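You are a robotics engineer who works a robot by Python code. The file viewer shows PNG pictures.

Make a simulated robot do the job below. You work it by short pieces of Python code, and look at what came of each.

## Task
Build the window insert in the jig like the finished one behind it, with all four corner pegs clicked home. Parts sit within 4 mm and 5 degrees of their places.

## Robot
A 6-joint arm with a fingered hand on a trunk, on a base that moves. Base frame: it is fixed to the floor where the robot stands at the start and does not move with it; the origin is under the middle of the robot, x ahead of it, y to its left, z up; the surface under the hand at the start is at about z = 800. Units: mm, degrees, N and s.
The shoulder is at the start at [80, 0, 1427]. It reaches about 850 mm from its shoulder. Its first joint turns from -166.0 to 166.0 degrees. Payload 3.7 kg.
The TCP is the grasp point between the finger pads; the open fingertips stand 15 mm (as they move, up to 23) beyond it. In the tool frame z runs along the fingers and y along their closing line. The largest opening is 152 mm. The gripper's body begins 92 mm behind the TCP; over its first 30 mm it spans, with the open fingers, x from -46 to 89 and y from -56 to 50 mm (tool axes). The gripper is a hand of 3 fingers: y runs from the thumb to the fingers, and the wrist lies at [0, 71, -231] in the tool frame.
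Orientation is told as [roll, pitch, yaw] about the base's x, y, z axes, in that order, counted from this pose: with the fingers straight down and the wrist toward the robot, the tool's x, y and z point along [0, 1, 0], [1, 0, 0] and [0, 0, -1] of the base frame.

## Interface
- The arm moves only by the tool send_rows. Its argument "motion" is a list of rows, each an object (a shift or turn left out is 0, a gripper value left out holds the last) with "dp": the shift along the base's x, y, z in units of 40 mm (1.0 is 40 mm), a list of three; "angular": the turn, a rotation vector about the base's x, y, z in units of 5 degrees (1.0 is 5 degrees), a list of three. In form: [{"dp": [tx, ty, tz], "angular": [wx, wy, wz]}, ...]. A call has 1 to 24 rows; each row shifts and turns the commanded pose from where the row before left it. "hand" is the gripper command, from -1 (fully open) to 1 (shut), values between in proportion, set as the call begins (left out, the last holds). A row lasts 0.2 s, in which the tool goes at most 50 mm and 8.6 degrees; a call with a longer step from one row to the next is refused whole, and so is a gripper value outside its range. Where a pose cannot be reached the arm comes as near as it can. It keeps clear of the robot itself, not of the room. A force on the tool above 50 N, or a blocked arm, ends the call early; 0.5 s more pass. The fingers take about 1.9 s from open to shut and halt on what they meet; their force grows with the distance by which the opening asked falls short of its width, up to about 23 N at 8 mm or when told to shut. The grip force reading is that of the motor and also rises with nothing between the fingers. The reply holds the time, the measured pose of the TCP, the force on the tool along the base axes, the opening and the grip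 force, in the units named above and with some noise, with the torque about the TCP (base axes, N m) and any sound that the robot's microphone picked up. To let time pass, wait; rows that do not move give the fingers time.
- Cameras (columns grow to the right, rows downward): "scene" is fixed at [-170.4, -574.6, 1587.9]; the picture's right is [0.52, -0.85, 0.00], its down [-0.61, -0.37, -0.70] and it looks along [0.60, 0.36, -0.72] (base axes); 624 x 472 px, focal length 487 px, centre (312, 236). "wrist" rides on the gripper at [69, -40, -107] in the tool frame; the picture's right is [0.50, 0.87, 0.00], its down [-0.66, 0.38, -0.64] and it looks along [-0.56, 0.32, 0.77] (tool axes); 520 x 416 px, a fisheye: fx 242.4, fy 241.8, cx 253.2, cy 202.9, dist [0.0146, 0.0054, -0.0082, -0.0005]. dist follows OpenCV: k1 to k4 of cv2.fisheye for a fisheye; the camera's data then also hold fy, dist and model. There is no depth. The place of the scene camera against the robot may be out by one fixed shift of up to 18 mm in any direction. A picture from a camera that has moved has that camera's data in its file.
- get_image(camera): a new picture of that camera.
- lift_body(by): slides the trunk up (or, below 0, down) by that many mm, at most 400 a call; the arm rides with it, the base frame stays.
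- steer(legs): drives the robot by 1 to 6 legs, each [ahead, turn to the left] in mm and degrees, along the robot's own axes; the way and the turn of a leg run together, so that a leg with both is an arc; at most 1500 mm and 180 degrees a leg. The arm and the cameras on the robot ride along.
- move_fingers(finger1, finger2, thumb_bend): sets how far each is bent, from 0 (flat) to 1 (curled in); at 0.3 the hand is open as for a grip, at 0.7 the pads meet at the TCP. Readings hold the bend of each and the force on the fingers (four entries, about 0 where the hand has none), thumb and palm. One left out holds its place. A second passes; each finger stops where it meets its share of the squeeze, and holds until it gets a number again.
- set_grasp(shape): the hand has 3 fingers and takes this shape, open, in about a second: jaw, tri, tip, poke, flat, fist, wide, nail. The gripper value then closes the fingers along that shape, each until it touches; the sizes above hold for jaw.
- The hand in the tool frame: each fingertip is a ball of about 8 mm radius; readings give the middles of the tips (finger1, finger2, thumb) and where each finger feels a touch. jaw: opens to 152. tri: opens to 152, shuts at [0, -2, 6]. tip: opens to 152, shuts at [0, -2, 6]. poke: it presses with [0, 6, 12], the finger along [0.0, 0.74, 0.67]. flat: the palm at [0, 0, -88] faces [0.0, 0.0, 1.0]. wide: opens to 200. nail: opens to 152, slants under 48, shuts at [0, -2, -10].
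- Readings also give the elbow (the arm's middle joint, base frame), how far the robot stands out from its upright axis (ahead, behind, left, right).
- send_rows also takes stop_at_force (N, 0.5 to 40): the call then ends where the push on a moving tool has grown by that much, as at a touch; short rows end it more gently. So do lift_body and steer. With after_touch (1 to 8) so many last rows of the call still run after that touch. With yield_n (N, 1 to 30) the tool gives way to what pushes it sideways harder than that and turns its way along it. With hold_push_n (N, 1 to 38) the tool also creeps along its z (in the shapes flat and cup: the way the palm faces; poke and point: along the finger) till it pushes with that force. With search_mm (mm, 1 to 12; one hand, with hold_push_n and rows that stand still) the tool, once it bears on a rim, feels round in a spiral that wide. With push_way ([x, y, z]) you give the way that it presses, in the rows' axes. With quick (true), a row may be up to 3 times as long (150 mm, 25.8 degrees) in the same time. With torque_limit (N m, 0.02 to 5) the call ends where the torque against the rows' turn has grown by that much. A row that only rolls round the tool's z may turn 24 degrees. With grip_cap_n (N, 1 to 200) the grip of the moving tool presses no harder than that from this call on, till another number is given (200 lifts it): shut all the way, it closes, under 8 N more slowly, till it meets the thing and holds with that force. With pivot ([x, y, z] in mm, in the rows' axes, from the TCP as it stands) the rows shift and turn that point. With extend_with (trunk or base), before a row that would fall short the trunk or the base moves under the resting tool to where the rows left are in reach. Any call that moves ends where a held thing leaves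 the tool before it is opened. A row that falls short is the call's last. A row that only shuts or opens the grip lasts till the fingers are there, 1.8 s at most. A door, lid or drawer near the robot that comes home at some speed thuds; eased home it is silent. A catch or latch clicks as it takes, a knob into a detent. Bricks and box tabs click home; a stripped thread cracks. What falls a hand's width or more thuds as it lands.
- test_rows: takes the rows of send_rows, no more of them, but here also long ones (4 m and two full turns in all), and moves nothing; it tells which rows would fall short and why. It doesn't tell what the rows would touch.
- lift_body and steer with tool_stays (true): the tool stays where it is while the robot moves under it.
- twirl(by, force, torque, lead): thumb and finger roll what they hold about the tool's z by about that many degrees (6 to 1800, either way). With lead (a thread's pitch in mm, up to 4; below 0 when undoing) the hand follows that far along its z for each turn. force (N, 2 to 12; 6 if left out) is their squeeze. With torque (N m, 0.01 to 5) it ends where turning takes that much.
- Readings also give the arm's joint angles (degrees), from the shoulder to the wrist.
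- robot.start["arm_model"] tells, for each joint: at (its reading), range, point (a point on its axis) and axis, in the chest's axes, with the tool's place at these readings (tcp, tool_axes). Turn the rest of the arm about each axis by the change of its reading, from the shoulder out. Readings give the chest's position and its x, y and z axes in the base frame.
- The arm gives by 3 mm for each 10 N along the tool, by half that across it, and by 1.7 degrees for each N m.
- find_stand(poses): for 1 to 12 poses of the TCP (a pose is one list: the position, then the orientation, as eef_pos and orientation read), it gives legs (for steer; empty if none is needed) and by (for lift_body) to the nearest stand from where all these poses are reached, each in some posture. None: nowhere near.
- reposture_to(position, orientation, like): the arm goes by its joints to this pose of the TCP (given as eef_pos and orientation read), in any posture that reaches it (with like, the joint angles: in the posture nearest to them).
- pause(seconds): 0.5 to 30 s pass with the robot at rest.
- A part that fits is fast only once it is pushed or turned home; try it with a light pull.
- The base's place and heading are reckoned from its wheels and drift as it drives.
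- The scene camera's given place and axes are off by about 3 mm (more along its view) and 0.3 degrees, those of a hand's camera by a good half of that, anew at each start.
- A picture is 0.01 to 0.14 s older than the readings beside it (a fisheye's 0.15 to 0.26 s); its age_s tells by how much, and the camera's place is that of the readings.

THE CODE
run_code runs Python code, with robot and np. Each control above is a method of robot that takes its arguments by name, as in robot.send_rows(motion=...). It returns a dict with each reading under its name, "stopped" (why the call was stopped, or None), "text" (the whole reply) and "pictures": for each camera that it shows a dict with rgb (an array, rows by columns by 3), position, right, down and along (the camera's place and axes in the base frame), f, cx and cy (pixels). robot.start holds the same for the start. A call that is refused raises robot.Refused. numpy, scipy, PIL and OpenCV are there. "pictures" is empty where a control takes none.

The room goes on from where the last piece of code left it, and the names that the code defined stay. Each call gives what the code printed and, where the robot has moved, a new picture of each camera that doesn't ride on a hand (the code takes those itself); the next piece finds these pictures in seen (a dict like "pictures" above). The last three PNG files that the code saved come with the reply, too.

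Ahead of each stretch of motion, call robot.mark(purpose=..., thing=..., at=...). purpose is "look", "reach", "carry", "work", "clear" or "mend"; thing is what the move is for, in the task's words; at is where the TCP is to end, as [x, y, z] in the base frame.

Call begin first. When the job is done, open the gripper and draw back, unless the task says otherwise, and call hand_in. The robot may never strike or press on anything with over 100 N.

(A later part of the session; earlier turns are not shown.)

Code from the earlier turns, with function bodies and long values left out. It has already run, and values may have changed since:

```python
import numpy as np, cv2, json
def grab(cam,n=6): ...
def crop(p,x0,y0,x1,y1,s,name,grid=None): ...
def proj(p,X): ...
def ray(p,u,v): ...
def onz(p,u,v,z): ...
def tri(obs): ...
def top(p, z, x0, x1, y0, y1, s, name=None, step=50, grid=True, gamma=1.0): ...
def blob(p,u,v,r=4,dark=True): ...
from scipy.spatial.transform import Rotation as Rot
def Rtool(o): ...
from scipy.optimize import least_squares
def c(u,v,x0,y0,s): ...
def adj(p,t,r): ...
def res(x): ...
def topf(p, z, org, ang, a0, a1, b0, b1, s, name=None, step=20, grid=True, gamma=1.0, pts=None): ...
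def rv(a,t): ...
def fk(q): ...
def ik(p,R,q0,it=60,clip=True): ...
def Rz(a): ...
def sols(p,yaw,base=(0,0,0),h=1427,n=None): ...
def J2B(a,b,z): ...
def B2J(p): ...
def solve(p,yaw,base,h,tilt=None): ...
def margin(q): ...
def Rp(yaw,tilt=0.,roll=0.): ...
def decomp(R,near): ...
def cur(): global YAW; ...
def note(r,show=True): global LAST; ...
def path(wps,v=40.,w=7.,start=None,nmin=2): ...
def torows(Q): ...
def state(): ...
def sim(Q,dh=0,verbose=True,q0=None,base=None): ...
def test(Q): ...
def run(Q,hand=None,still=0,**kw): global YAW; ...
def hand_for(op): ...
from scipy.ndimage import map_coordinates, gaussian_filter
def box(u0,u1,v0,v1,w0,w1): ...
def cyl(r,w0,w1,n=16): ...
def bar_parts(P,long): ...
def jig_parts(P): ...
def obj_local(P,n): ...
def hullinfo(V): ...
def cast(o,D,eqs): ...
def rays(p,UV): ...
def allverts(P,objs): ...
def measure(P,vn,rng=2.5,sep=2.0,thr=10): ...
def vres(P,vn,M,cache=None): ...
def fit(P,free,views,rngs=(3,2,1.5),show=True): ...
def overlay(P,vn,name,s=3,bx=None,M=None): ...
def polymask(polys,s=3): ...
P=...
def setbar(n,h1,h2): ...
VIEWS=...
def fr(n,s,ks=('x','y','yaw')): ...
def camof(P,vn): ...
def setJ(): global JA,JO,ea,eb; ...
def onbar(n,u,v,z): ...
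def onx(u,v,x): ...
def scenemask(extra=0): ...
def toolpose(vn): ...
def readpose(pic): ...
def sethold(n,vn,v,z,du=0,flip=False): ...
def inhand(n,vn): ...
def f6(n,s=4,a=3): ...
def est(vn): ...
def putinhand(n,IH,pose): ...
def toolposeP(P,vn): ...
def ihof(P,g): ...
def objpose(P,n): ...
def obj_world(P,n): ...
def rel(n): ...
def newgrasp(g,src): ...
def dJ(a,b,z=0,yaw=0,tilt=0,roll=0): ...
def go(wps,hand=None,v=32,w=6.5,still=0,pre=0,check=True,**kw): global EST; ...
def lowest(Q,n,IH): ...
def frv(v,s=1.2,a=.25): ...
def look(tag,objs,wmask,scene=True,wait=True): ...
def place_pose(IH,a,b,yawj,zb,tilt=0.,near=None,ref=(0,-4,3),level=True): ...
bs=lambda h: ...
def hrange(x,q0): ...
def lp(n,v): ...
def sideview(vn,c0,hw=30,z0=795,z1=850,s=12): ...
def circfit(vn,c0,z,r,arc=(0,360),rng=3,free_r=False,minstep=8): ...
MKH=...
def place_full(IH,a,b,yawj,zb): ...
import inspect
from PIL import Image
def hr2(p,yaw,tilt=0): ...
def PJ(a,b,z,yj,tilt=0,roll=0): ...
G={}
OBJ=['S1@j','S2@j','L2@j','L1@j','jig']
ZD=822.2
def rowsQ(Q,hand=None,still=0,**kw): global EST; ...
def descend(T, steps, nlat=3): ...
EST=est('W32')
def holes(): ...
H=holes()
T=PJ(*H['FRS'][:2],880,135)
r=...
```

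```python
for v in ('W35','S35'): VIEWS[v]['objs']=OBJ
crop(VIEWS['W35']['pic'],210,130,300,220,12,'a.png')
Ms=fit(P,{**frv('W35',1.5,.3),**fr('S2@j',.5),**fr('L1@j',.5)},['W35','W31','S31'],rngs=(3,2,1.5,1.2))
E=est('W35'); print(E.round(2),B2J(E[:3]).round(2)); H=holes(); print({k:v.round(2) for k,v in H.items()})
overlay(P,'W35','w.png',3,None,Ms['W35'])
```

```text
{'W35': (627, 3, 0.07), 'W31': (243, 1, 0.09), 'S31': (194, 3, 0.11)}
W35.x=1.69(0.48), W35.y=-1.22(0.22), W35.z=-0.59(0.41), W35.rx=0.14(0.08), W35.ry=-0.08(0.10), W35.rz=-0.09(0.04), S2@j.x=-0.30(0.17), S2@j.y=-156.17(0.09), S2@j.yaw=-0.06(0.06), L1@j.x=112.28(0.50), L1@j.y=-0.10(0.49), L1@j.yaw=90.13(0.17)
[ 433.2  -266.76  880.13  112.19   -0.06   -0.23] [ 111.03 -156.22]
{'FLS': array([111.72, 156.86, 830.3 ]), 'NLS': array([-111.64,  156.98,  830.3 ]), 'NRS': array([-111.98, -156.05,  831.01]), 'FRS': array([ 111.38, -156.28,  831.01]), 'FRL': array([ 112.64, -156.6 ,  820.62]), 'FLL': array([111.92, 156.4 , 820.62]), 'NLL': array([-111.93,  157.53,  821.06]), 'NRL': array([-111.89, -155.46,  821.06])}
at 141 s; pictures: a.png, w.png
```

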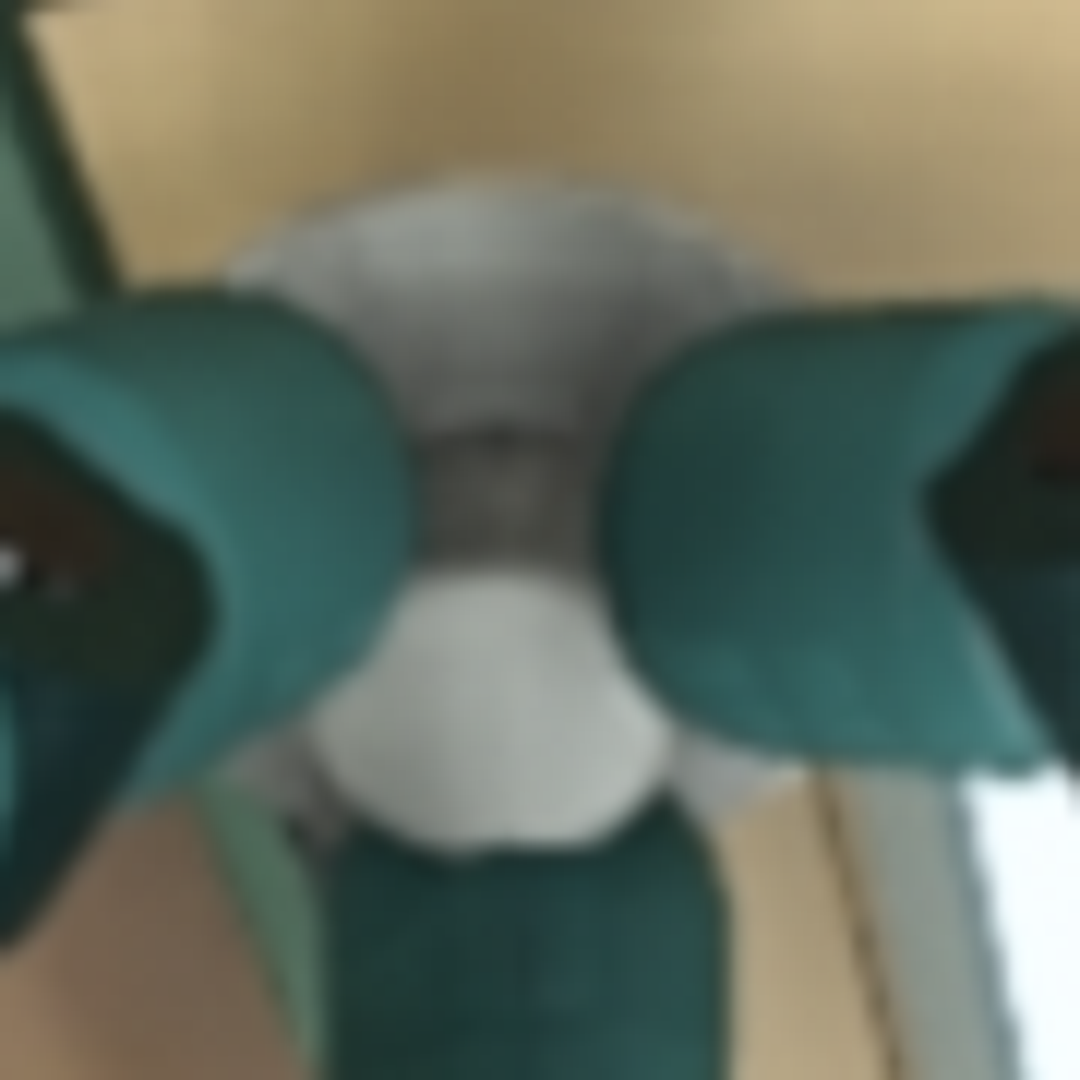

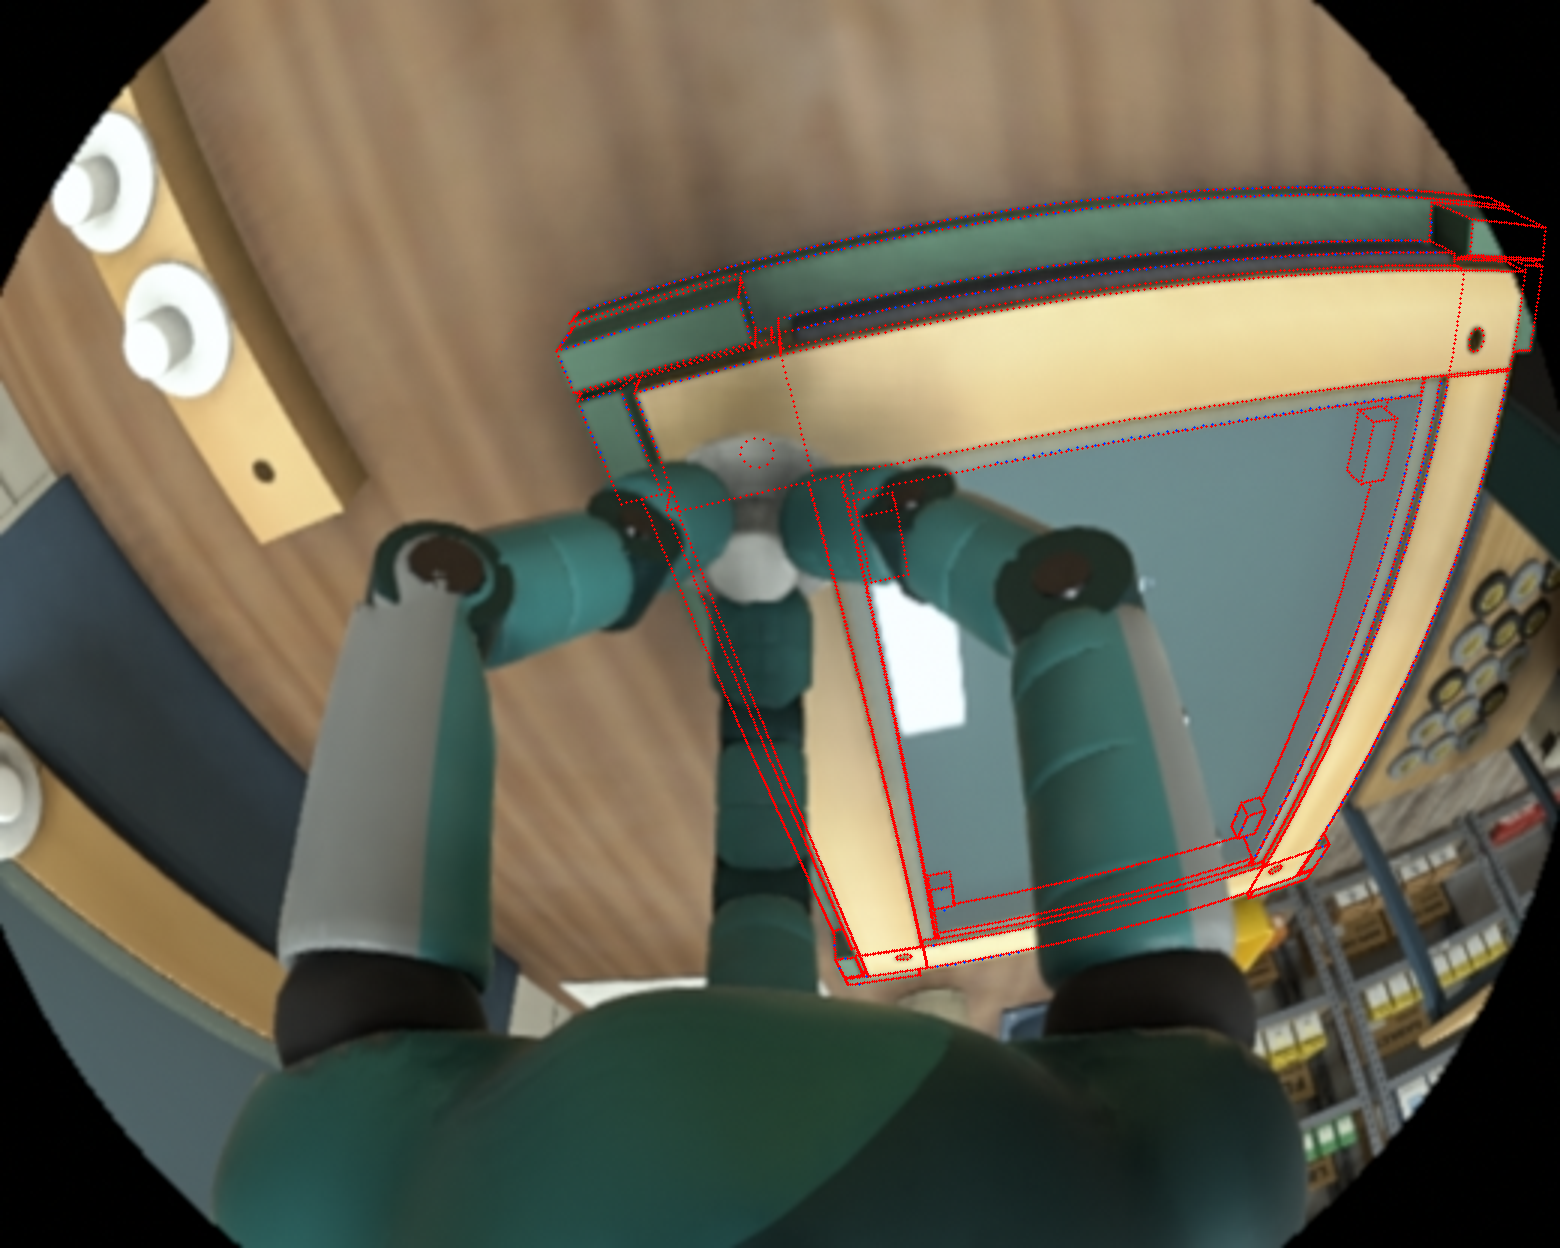

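```python
PG=dict(rd=20.6,rt=8.3,zt=12.0,rb=8.9,zb=.9)
def pegpts(x,g,cam,kind,an):
    R=Rot.from_rotvec([x[3],x[4],0],degrees=True).as_matrix(); r,z={'d':(g['rd'],0),'t':(g['rt'],g['zt']),'b':(g['rb'],g['zb'])}[kind]
    return x[:3]+np.stack([r*np.cos(an),r*np.sin(an),0*an+z],-1)@R.T
def pegmeas(vn,x,g,rng,kinds='dtb'):
    p=camof(P,vn); im=p['rgb'].astype(float); az=np.arctan2(*(p['position'][:2]-x[:2])[::-1]); out=[]
    teal=((im[...,1]-im[...,0])>14)&((im[...,2]-im[...,0])>10); teal=cv2.dilate(teal.astype(np.uint8),np.ones((3,3),np.uint8))>0
    for kind in kinds:
        an=az+np.radians({'d':np.arange(-130,131,5.),'t':np.arange(-180,180,10.),'b':np.arange(-60,61,10.)}[kind])
        uv=proj(p,pegpts(x,g,p,kind,an)); tg=proj(p,pegpts(x,g,p,kind,an+.01))-uv; tg/=np.linalg.norm(tg,axis=1)[:,None]; nr=np.stack([-tg[:,1],tg[:,0]],1)
        s=np.arange(-rng-.5,rng+.51,.125); pts=uv[:,None]+s[None,:,None]*nr[:,None]
        pr=np.stack([map_coordinates(im[...,ch],[pts[...,1],pts[...,0]],order=3,mode='nearest') for ch in range(3)],-1)
        gr=np.linalg.norm(pr[:,8:]-pr[:,:-8],axis=-1); k=gr.argmax(1); ok=(gr.max(1)>8)&(k>0)&(k<gr.shape[1]-1)
        tl=map_coordinates(teal.astype(float),[pts[...,1],pts[...,0]],order=0,mode='nearest')
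        if kind=='t':
            inner=proj(p,x[:3]+[0,0,g['zt']]); dirn=inner-uv; dirn/=np.linalg.norm(dirn,axis=1)[:,None]; rear=np.cos(an-az)<-.3
            ok&=rear|(tl.max(1)==0)
        else: ok&=tl.max(1)==0
        ok&=(uv[:,1]>3)
        out.append((kind,an[ok],(uv+s[4:-4][k][:,None]*nr)[ok],nr[ok]))
    return p,out
def pegres(x,g,M):
    p,out=M; return np.concatenate([((proj(p,pegpts(x,g,p,k,an))-uv)*nr).sum(1) if len(an) else np.zeros(0) for k,an,uv,nr in out])
def pegfit(views,x0,sg=(2,2,1,4,4),rngs=(3,2,1.5,1.2),png=None,ws=.5):
    x=np.array(x0,float); sg=np.array(sg,float)
    for rng in rngs:
        Ms=[pegmeas(v,x,PG,rng if v[0]=='W' else min(rng,1.5),'dtb' if v[0]=='W' else 'd') for v in views]
        def f(y):
            r=np.concatenate([pegres(y,PG,M)*(1 if v[0]=='W' else ws) for v,M in zip(views,Ms)])/.35; return np.r_[np.sign(r)*np.sqrt(np.log1p(r**2)),(y-x0)/sg]
        o=least_squares(f,x,x_scale=sg); x=o.x
    sd=np.sqrt(np.diag(np.linalg.inv(o.jac.T@o.jac)))
    if png:
        ims=[]
        for v,(p,out) in zip(views,Ms):
            u0,v0=proj(p,x[:3]+[0,0,4]); hw=42 if v[0]=='W' else 18; bx=(int(u0)-hw,int(v0)-hw,int(u0)+hw,int(v0)+hw); s=756/(2*hw)
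            im=np.array(Image.fromarray(p['rgb']).crop(bx).resize((756,756),Image.BICUBIC))
            for kind in 'dtb':
                for u,w in proj(p,pegpts(x,PG,p,kind,np.linspace(0,6.28,70))): cv2.circle(im,(int((u+.5-bx[0])*s),int((w+.5-bx[1])*s)),1,(255,0,0),-1)
            for k,an,uv,nr in out:
                for u,w in uv: cv2.circle(im,(int((u+.5-bx[0])*s),int((w+.5-bx[1])*s)),2,(0,60,255),-1)
            ims.append(im)
        Image.fromarray(np.hstack(ims)).save(png)
    return x,sd
def pegshow(x,sd=None,L=19):
    R=Rot.from_rotvec([x[3],x[4],0],degrees=True).as_matrix(); tip=x[:3]+R@[0,0,-L]
    print('disc J',B2J(x[:3]).round(2),'z %.2f'%x[2],'tilt',x[3:].round(1),'tip J',B2J(tip).round(2),'sd',None if sd is None else sd.round(2)); return tip
# upright reference in the holder
for vs in (['W31'],['W32'],['W33']):
    x,sd=pegfit(vs,np.r_[G['G1'],ZD,0,0],sg=(2,2,.5,4,4)); pegshow(x,sd)
x,sd=pegfit(['W31','S31'],np.r_[G['G2'],ZD,0,0],png='a.png'); pegshow(x,sd)
E=est('W35')
x,sd=pegfit(['W35'],np.r_[E[:2],E[2]-15.8,0,0]); pegshow(x,sd)
x,sd=pegfit(['W35','S35'],np.r_[E[:2],E[2]-15.8,0,0],png='b.png'); pegshow(x,sd)
```

```text
disc J [ 257.72 -190.89] z 823.00 tilt [-2.5 -0.5] tip J [ 258.2  -191.58] sd [0.1  0.13 0.26 0.46 0.42]
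disc J [ 258.01 -191.41] z 822.93 tilt [-2.2  1.8] tip J [ 257.75 -192.33] sd [0.17 0.21 0.34 0.41 0.39]
disc J [ 258.35 -189.29] z 822.83 tilt [ 1.4 -0.6] tip J [ 258.34 -188.77] sd [0.22 0.24 0.42 0.72 1.  ]
disc J [ 258.28 -242.  ] z 822.41 tilt [ 0.1 -1.1] tip J [ 258.6  -241.83] sd [0.06 0.04 0.23 0.31 0.34]
disc J [ 111.72 -157.92] z 867.21 tilt [-2.9 -0.3] tip J [ 112.17 -158.76] sd [0.28 0.27 0.44 0.92 0.89]
disc J [ 111.82 -157.71] z 866.91 tilt [-2.8 -0.4] tip J [ 112.3  -158.52] sd [0.28 0.27 0.44 0.93 0.88]
at 141 s; pictures: a.png, b.png
```

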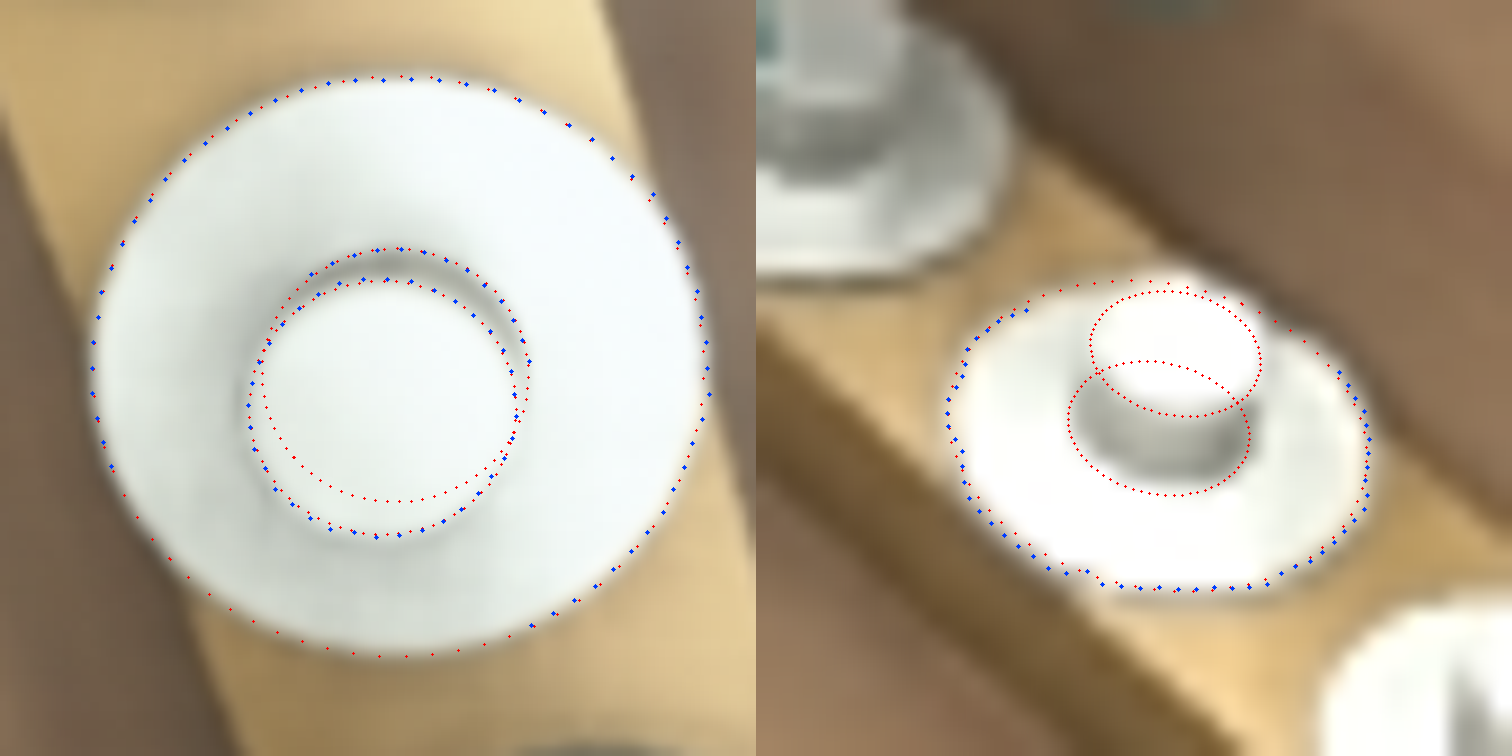

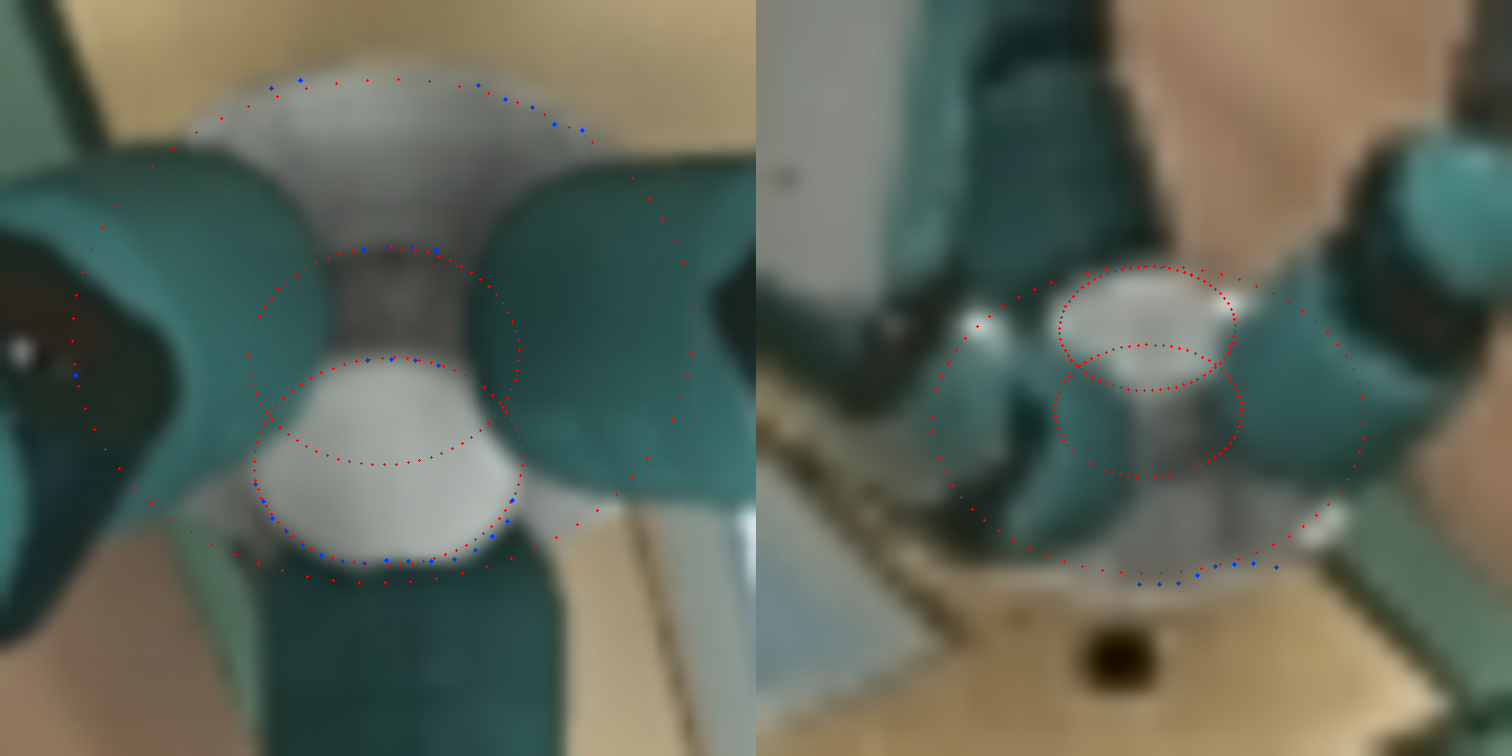

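```python
PG.update(td=2.2)
def pegpts(x,g,cam,kind,an):
    R=Rot.from_rotvec([x[3],x[4],0],degrees=True).as_matrix(); r,z={'d':(g['rd'],0),'u':(g['rd'],-g['td']),'t':(g['rt'],g['zt']),'b':(g['rb'],g['zb'])}[kind]
    return x[:3]+np.stack([r*np.cos(an),r*np.sin(an),0*an+z],-1)@R.T
def pegmeas(vn,x,g,rng,kinds='udtb'):
    p=camof(P,vn); im=p['rgb'].astype(float); az=np.arctan2(*(p['position'][:2]-x[:2])[::-1]); out=[]
    chro=(im[...,0]-im[...,2])/(im.sum(-1)+30)*600
    teal=(((im[...,1]-im[...,0])>14)&((im[...,2]-im[...,0])>10))|(im.sum(-1)<150)
    if 'u' not in kinds: kinds='ud'
    for kind in kinds:
        an=az+np.radians({'u':np.arange(-84,85,3.),'d':np.r_[np.arange(-150,-92,2.),np.arange(94,151,2.)],'t':np.arange(-180,180,8.),'b':np.arange(-60,61,6.)}[kind])
        uv=proj(p,pegpts(x,g,p,kind,an)); tg=proj(p,pegpts(x,g,p,kind,an+.01))-uv; tg/=np.linalg.norm(tg,axis=1)[:,None]; nr=np.stack([-tg[:,1],tg[:,0]],1)
        s=np.arange(-rng-.5,rng+.51,.125); pts=uv[:,None]+s[None,:,None]*nr[:,None]
        sm=lambda A,o=3:map_coordinates(A,[pts[...,1],pts[...,0]],order=o,mode='nearest')
        if kind in 'ud': pr=np.stack([sm(chro),.25*sm(im.mean(-1))],-1)
        else: pr=np.stack([sm(im[...,ch]) for ch in range(3)],-1)
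        gr=np.linalg.norm(pr[:,8:]-pr[:,:-8],axis=-1); k=gr.argmax(1); ok=(gr.max(1)>8)&(k>0)&(k<gr.shape[1]-1)
        tl=sm(teal.astype(float),0)
        if kind=='t': ok&=(np.cos(an-az)<-.3)|(tl.max(1)==0)
        else: ok&=tl.max(1)==0
        ok&=(uv[:,1]>3)
        out.append((kind,an[ok],(uv+s[4:-4][k][:,None]*nr)[ok],nr[ok]))
    return p,out
src=inspect.getsource(pegfit).replace("'dtb' if v[0]=='W' else 'd'","'udtb' if v[0]=='W' else 'ud'").replace("for kind in 'dtb'","for kind in 'udtb'")
exec(src)
# geometry from the untouched pegs (upright)
def geo():
    ks=['rd','td','rt','zt','rb','zb']; items=[('W31','G1'),('W31','G2'),('W32','G2'),('W35','G2'),('W35','G3')]
    X=np.array([np.r_[G[n],ZD] for v,n in items])
    for rng in (2.5,1.5,1.2):
        Ms=[pegmeas(v,np.r_[x,0,0],PG,rng) for (v,n),x in zip(items,X)]; y0=np.r_[[PG[k] for k in ks],X.ravel()]
        def f(y):
            g=dict(zip(ks,y[:6])); XX=y[6:].reshape(-1,3); r=np.concatenate([pegres(np.r_[x,0,0],g,M) for x,M in zip(XX,Ms)])/.35
            return np.r_[np.sign(r)*np.sqrt(np.log1p(r**2)),(XX[:,2]-ZD)/.3,(y[:6]-y0[:6])/1.]
        y=least_squares(f,y0).x; PG.update(zip(ks,y[:6])); X=y[6:].reshape(-1,3)
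    print({k:round(v,2) for k,v in PG.items()},[(B2J(x).round(2),round(x[2],1)) for x in X])
geo()
for vs in (['W31'],['W32'],['W33'],['W34']):
    x,sd=pegfit(vs,np.r_[G['G1'],ZD,0,0],sg=(2,2,.5,4,4),png='a.png'); pegshow(x,sd)
E=est('W35')
x,sd=pegfit(['W35'],np.r_[E[:2],E[2]-15.5,0,0],sg=(2,2,.5,4,4)); pegshow(x,sd)
x,sd=pegfit(['W35','S35'],np.r_[E[:2],E[2]-15.5,0,0],sg=(2,2,.5,4,4),png='b.png'); pegshow(x,sd)
```

```text
{'rd': np.float64(20.98), 'rt': np.float64(8.4), 'zt': np.float64(11.94), 'rb': np.float64(8.89), 'zb': np.float64(0.98), 'td': np.float64(1.43)} [(array([ 258.05, -190.2 ]), np.float64(822.0)), (array([ 258.35, -242.02]), np.float64(822.2)), (array([ 258.46, -242.06]), np.float64(821.6)), (array([ 258.4 , -242.14]), np.float64(822.5)), (array([ 259.02, -293.81]), np.float64(822.6))]
disc J [ 257.78 -190.55] z 822.67 tilt [-2.5 -0.4] tip J [ 258.23 -191.27] sd [0.08 0.11 0.24 0.3  0.28]
disc J [ 257.98 -191.02] z 822.53 tilt [-2.   1.7] tip J [ 257.73 -191.86] sd [0.13 0.16 0.28 0.3  0.26]
disc J [ 258.07 -189.53] z 823.41 tilt [-1.  1.] tip J [ 257.89 -189.96] sd [0.14 0.17 0.31 0.4  0.29]
disc J [ 259.21 -188.91] z 823.23 tilt [-3.3 -2. ] tip J [ 260.26 -189.67] sd [0.14 0.2  0.35 0.36 0.37]
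disc J [ 111.43 -157.37] z 866.16 tilt [-1.6  2.5] tip J [ 110.87 -158.2 ] sd [0.15 0.16 0.29 0.33 0.41]
disc J [ 111.48 -157.24] z 865.96 tilt [-1.5  2.4] tip J [ 110.95 -157.99] sd [0.15 0.16 0.29 0.33 0.41]
at 141 s; pictures: a.png, b.png
```

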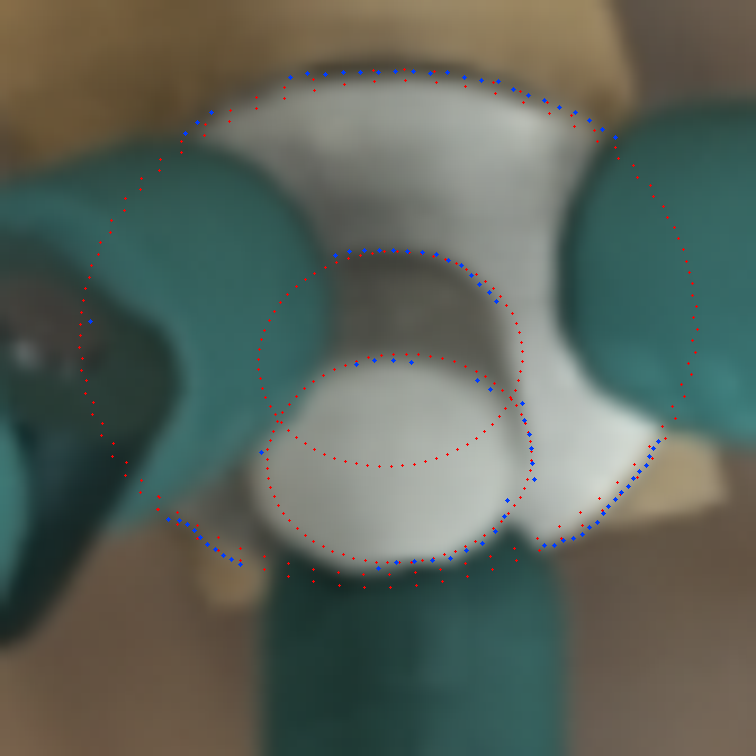

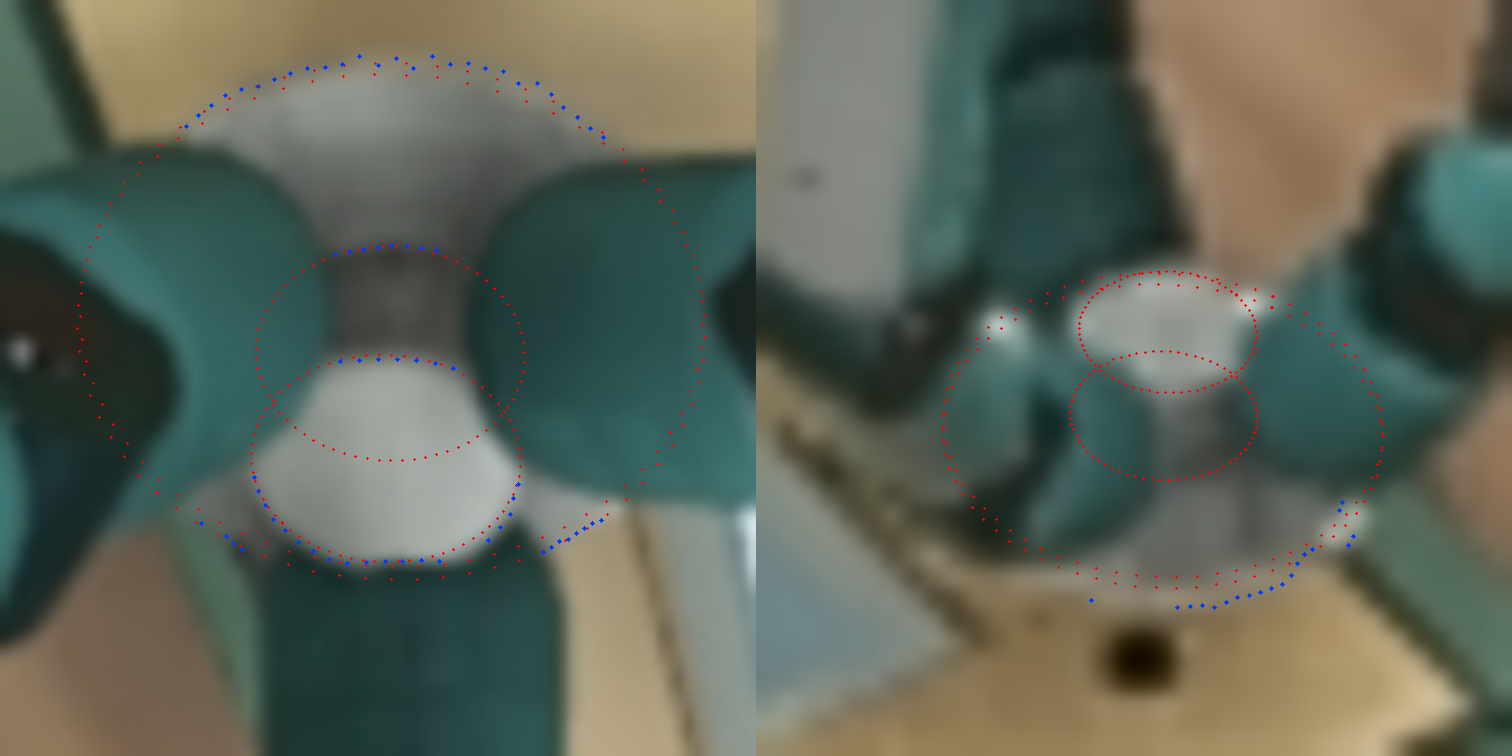

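```python
def tiltpose(x6,rv,piv):
    D=Rot.from_rotvec(np.r_[rv,0],degrees=True).as_matrix(); R=D@Rp(*x6[3:]); return np.r_[piv+D@(x6[:3]-piv),decomp(R,x6[3])]
EST=est('W35'); piv=np.r_[J2B(111.4,-156.7,0)[:2],EST[2]-15.5]
T=tiltpose(EST,[.5,-1.6],piv); T=T+dJ(111.8-111.4,-156.35+156.7,0); T[2]=851
Q=descend(T,[3,3.5,3,2,1.5,1.5,1.5,2,2,2,2,2,2,1.5],nlat=3); print(Q[[0,3,-1]].round(2),Q[:,2].round(1))
robot.mark(purpose='carry',thing='first corner peg',at=T[:3].round(1).tolist())
r=rowsQ(Q,still=3,stop_at_force=6)
print(r['text'])
look('36',OBJ,MKH,wait=False)
crop(VIEWS['W36']['pic'],150,80,360,260,6,'w.png'); crop(VIEWS['S36']['pic'],290,200,380,290,12,'s.png')
```

```text
[[ 433.2  -266.76  880.13  112.19   -0.06   -0.23]
 [ 433.27 -266.72  871.    112.19    0.08   -1.9 ]
 [ 433.27 -266.72  851.    112.19    0.08   -1.9 ]] [880.1 877.2 873.9 871.  869.  867.5 866.  864.5 862.5 860.5 858.5 856.5 854.5 852.5 851. ]
t 144.9 pose [ 433.5 -266.7  854.6  112.2    0.6   -1.7] J [ 111.3 -156. ] F [-0.2, 0.4, 0.9] T [-0.02, 0.04, -0.02] open 16.2 gf 22.9 ff [16.1, 21.6, 0.0, 0.0, 23.8, 0.0] q [-43.3, 3.7, 0.0, 108.3, -31.6, -85.7, -129.0] h 1358.3 | stop stopped in row 15: the force on the tool changed by as much as was asked; the commanded pose now lies on the row's line, as far along as the tool got ['touch: [[7.2, 2.9, 4.9], [-8.3, 2.9, 5.4], [0.3, -10.2, 6.0]]', "joints allow a turn about the tool's z of: [50.0, -40.0]", "stopped in row 15: the force on the tool changed by as much as was asked; the commanded pose now lies on the row's line, as far along as the tool got"]
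clock: 144.9
eef_pos: [433.5, -266.7, 854.6]
orientation: [-1.7, 0.6, 112.2]
ft_force: [-0.2, 0.4, 0.9]
ft_torque: [-0.02, 0.04, -0.02]
opening: 16.2
gripper_force: 22.9
shape: jaw
bend: [0.69, 0.67, 0.66]
finger forces: [16.1, 21.6, 0.0, 0.0, 23.8, 0.0]
fingertips: [[11.0, 6.2, 4.1], [-11.8, 6.8, 4.8], [-0.2, -14.5, 5.0]]
touch: [[7.2, 2.9, 4.9], [-8.3, 2.9, 5.4], [0.3, -10.2, 6.0]]
joint angles: [-43.3, 3.7, 0.0, 108.3, -31.6, -85.7, -129.0]
elbow: [149.2, -148.8, 1019.6]
joints allow a turn about the tool's z of: [50.0, -40.0]
trunk travel left (down, up): [-719.0, 121.0]
robot x, y, heading: [45.5, -67.8, -55.5]
stands out: [443.0, 268.0, 304.0, 304.0]
chest position: [48.7, -70.2, 1358.3]
chest axes: [[0.5654, -0.8248, 0.0001], [0.8248, 0.5654, 0.0], [-0.0001, 0.0, 1.0]]
stopped in row 15: the force on the tool changed by as much as was asked; the commanded pose now lies on the row's line, as far along as the tool got
at 145 s; pictures: scene, w.png, s.png
```

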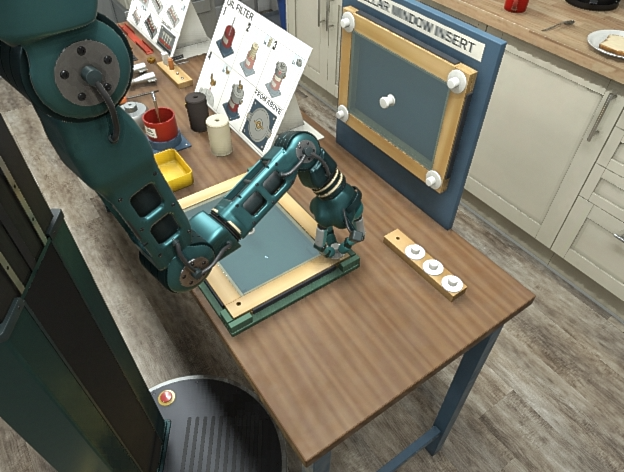

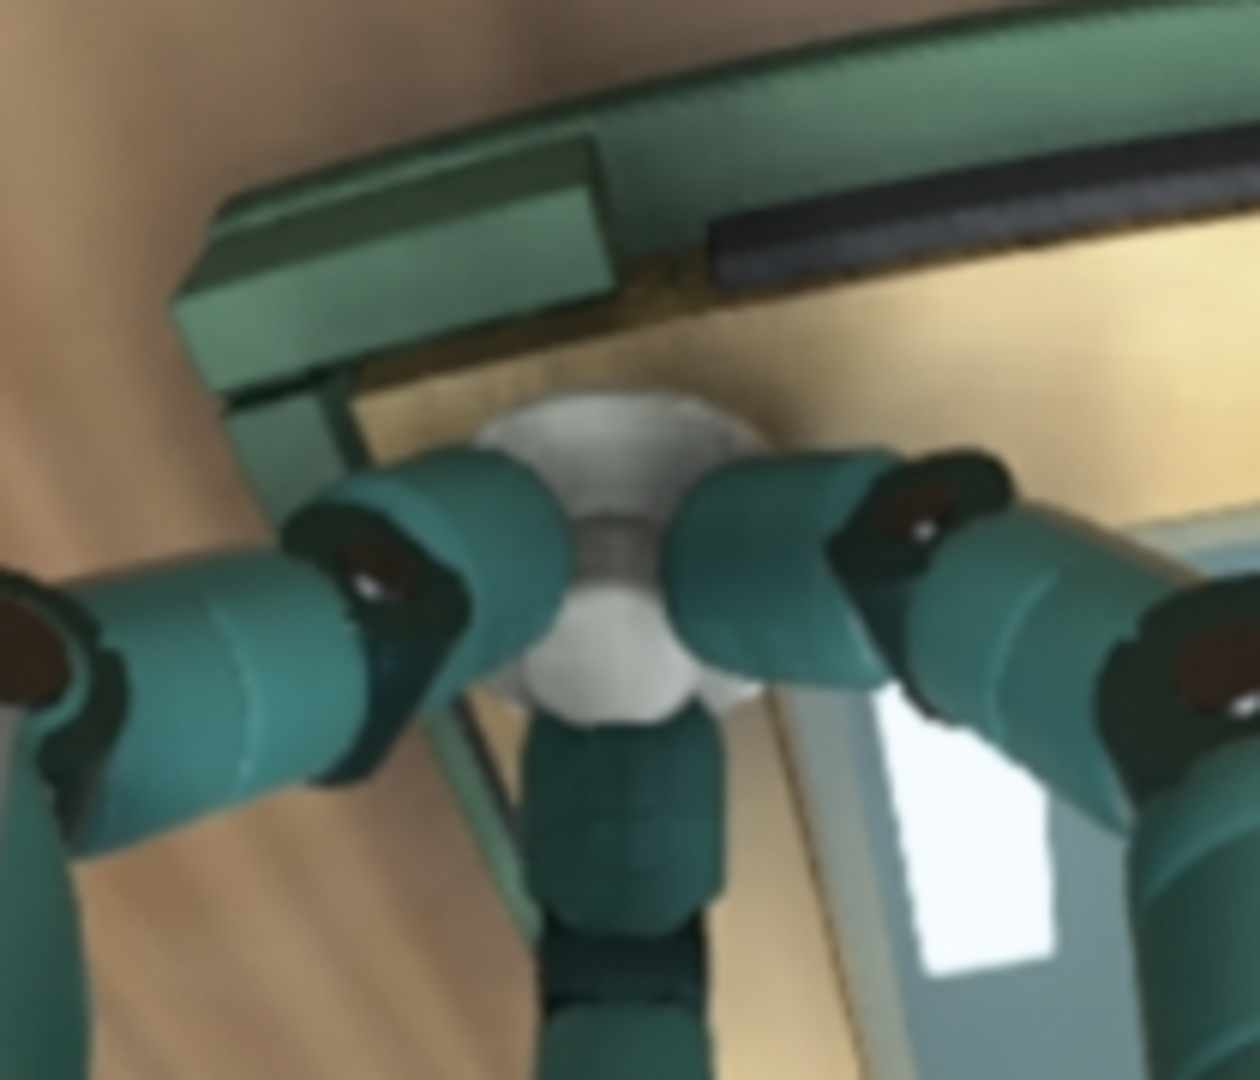

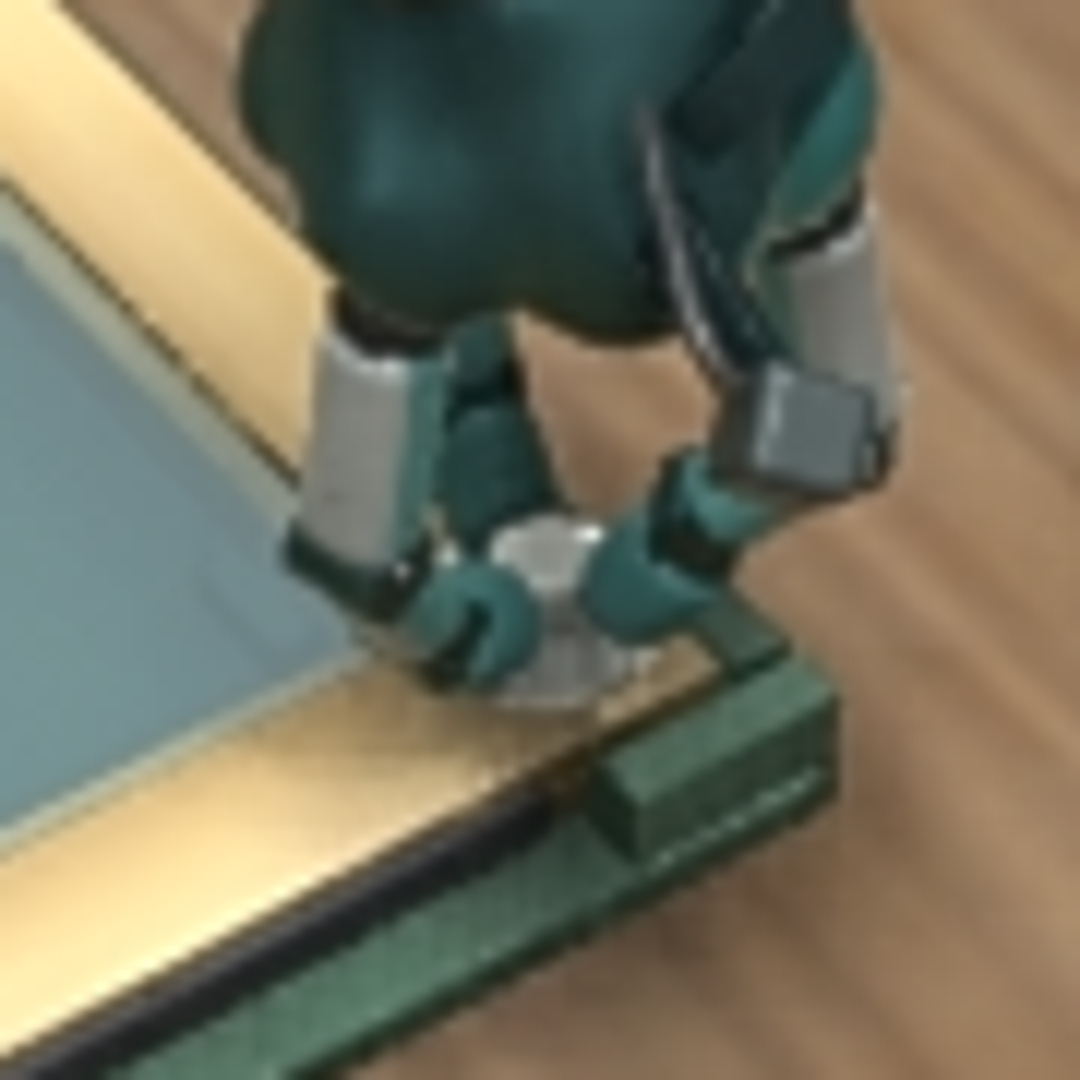

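```python
robot.mark(purpose='work',thing='first corner peg',at=(cur()[:3]+[0,0,-5]).round(1).tolist())
r=note(robot.send_rows(motion=[{'dp':[0,0,0]}]*7,hold_push_n=20))
print(r['text'])
look('37',OBJ,MKH,wait=False)
crop(VIEWS['W37']['pic'],150,80,360,260,6,'w.png'); crop(VIEWS['S37']['pic'],290,200,380,290,12,'s.png')
for v in ('W36','W37'):
    fit(P,frv(v,1.5,.3),[v],rngs=(3,2,1.5,1.2),show=False); E=est(v); print(v,E.round(2),B2J(E[:3]).round(2))
```

```text
t 146.5 pose [ 434.2 -267.3  849.2  112.2    1.3   -2. ] J [ 112.2 -156.3] F [-2.8, 1.8, 18.0] T [-0.16, -0.03, 0.02] open 17.2 gf 23.0 ff [20.6, 28.5, 0.0, 0.0, 34.7, 0.1] q [-43.5, 3.5, 0.0, 106.8, -32.2, -83.9, -127.8] h 1357.9 | stop None ['mean force: [-2.54, 0.39, 13.01]', 'touch: [[7.5, 3.5, 3.7], [-8.8, 5.5, 7.3], [1.9, -11.9, 8.0]]', "joints allow a turn about the tool's z of: [50.0, -40.0]", 'heard: snap']
clock: 146.5
eef_pos: [434.2, -267.3, 849.2]
orientation: [-2.0, 1.3, 112.2]
ft_force: [-2.8, 1.8, 18.0]
mean force: [-2.54, 0.39, 13.01]
ft_torque: [-0.16, -0.03, 0.02]
opening: 17.2
gripper_force: 23.0
shape: jaw
bend: [0.69, 0.68, 0.66]
finger forces: [20.6, 28.5, 0.0, 0.0, 34.7, 0.1]
fingertips: [[11.0, 6.2, 4.1], [-11.8, 6.8, 4.8], [-0.2, -13.5, 4.9]]
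touch: [[7.5, 3.5, 3.7], [-8.8, 5.5, 7.3], [1.9, -11.9, 8.0]]
joint angles: [-43.5, 3.5, 0.0, 106.8, -32.2, -83.9, -127.8]
elbow: [148.1, -145.8, 1022.1]
joints allow a turn about the tool's z of: [50.0, -40.0]
trunk travel left (down, up): [-719.0, 121.0]
robot x, y, heading: [45.5, -67.8, -55.5]
stands out: [443.0, 268.0, 304.0, 304.0]
chest position: [44.4, -68.5, 1357.9]
chest axes: [[0.5653, -0.8249, 0.0022], [0.8249, 0.5653, 0.0013], [-0.0023, 0.0011, 1.0]]
heard: snap
W36 [ 433.7  -267.42  854.75  112.18    0.37   -1.92] [ 111.75 -156.63]
W37 [ 434.34 -267.3   848.49  112.19    0.97   -2.08] [ 112.29 -156.27]
at 147 s; pictures: scene, w.png, s.png
```

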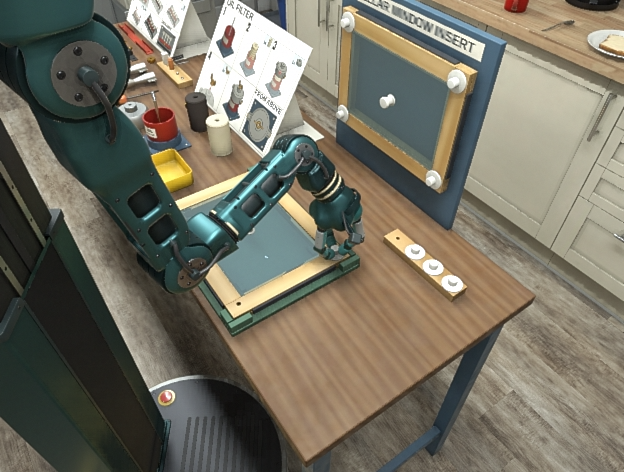

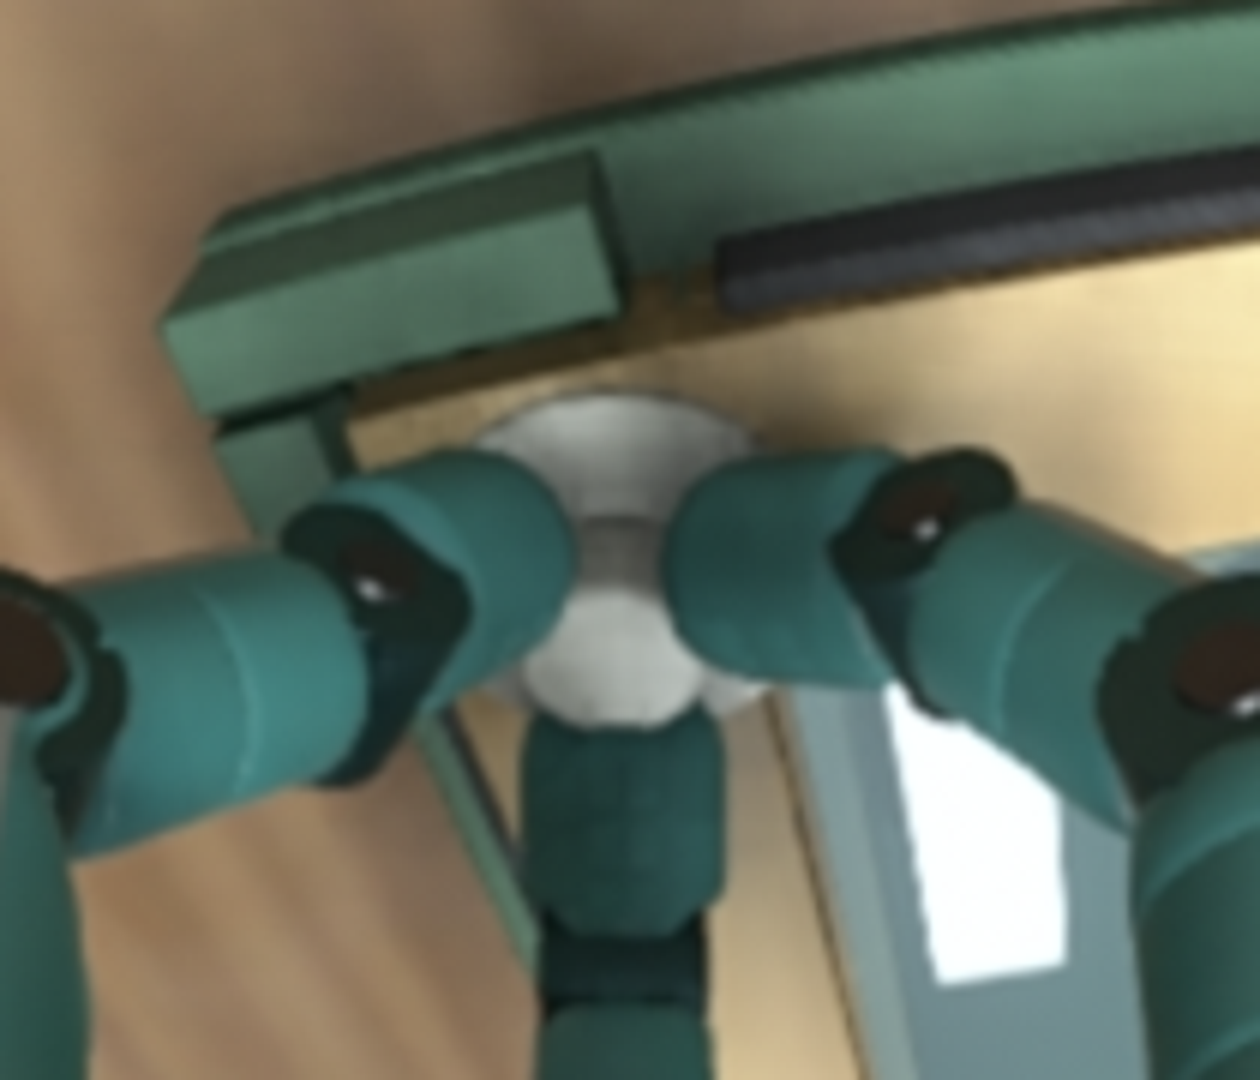

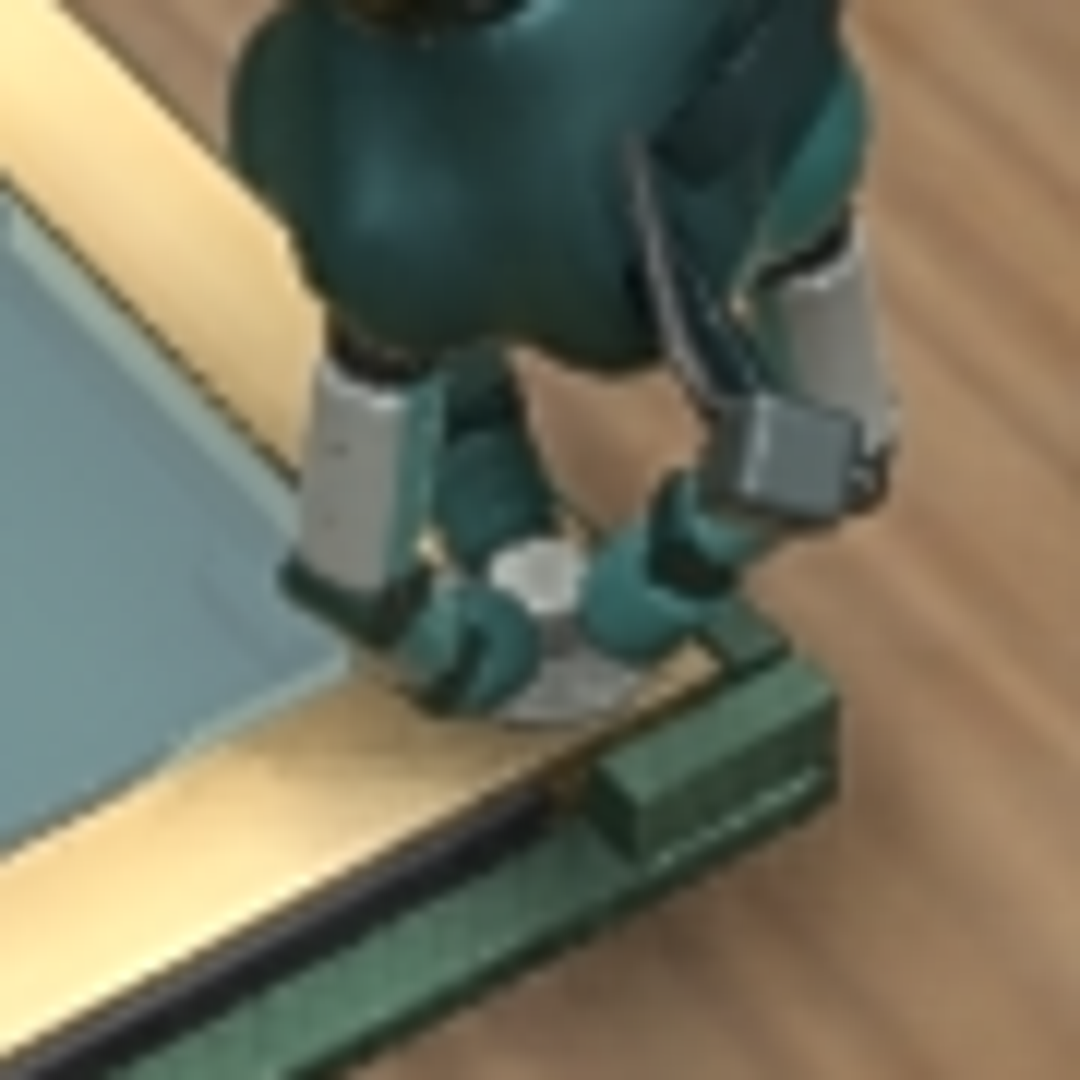

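```python
EST=est('W37')
r=rowsQ([EST+dJ(0,0,z) for z in (0,2,4.5,6.3,7.3)],still=4)
print(r['text'])
look('38',OBJ,MKH,wait=False)
crop(VIEWS['W38']['pic'],150,80,360,260,6,'w.png'); crop(VIEWS['S38']['pic'],290,200,380,290,12,'s.png')
a=VIEWS['W37']['pic']['rgb'].astype(int); b=VIEWS['W38']['pic']['rgb'].astype(int)
Image.fromarray(np.clip(128+2*(b-a),0,255).astype(np.uint8)).resize((1040,832),Image.BICUBIC).save('d.png')
```

```text
t 148.2 pose [ 434.2 -267.4  849.6  112.3    0.7   -1.9] J [ 112.2 -156.4] F [0.2, 0.6, 4.0] T [-0.12, 0.0, 0.02] open 16.4 gf 22.7 ff [19.4, 21.3, 0.1, 0.0, 29.1, 0.0] q [-43.3, 3.6, 0.0, 107.1, -31.6, -84.5, -128.4] h 1358.5 | stop None ['mean force: [-1.17, 0.47, 3.93]', 'touch: [[7.0, 3.8, 4.1], [-8.0, 3.4, 4.7], [0.6, -11.1, 7.2]]', "joints allow a turn about the tool's z of: [50.0, -40.0]"]
clock: 148.2
eef_pos: [434.2, -267.4, 849.6]
orientation: [-1.9, 0.7, 112.3]
ft_force: [0.2, 0.6, 4.0]
mean force: [-1.17, 0.47, 3.93]
ft_torque: [-0.12, 0.0, 0.02]
opening: 16.4
gripper_force: 22.7
shape: jaw
bend: [0.69, 0.67, 0.66]
finger forces: [19.4, 21.3, 0.1, 0.0, 29.1, 0.0]
fingertips: [[11.0, 6.2, 4.1], [-11.8, 6.8, 4.8], [-0.2, -16.0, 4.6]]
touch: [[7.0, 3.8, 4.1], [-8.0, 3.4, 4.7], [0.6, -11.1, 7.2]]
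joint angles: [-43.3, 3.6, 0.0, 107.1, -31.6, -84.5, -128.4]
elbow: [149.9, -150.2, 1022.5]
joints allow a turn about the tool's z of: [50.0, -40.0]
trunk travel left (down, up): [-719.0, 121.0]
robot x, y, heading: [45.6, -67.8, -55.5]
stands out: [443.0, 268.0, 304.0, 304.0]
chest position: [48.8, -70.2, 1358.5]
chest axes: [[0.5653, -0.8249, 0.0005], [0.8249, 0.5653, 0.0002], [-0.0005, 0.0003, 1.0]]
at 148 s; pictures: scene, w.png, s.png, d.png
```

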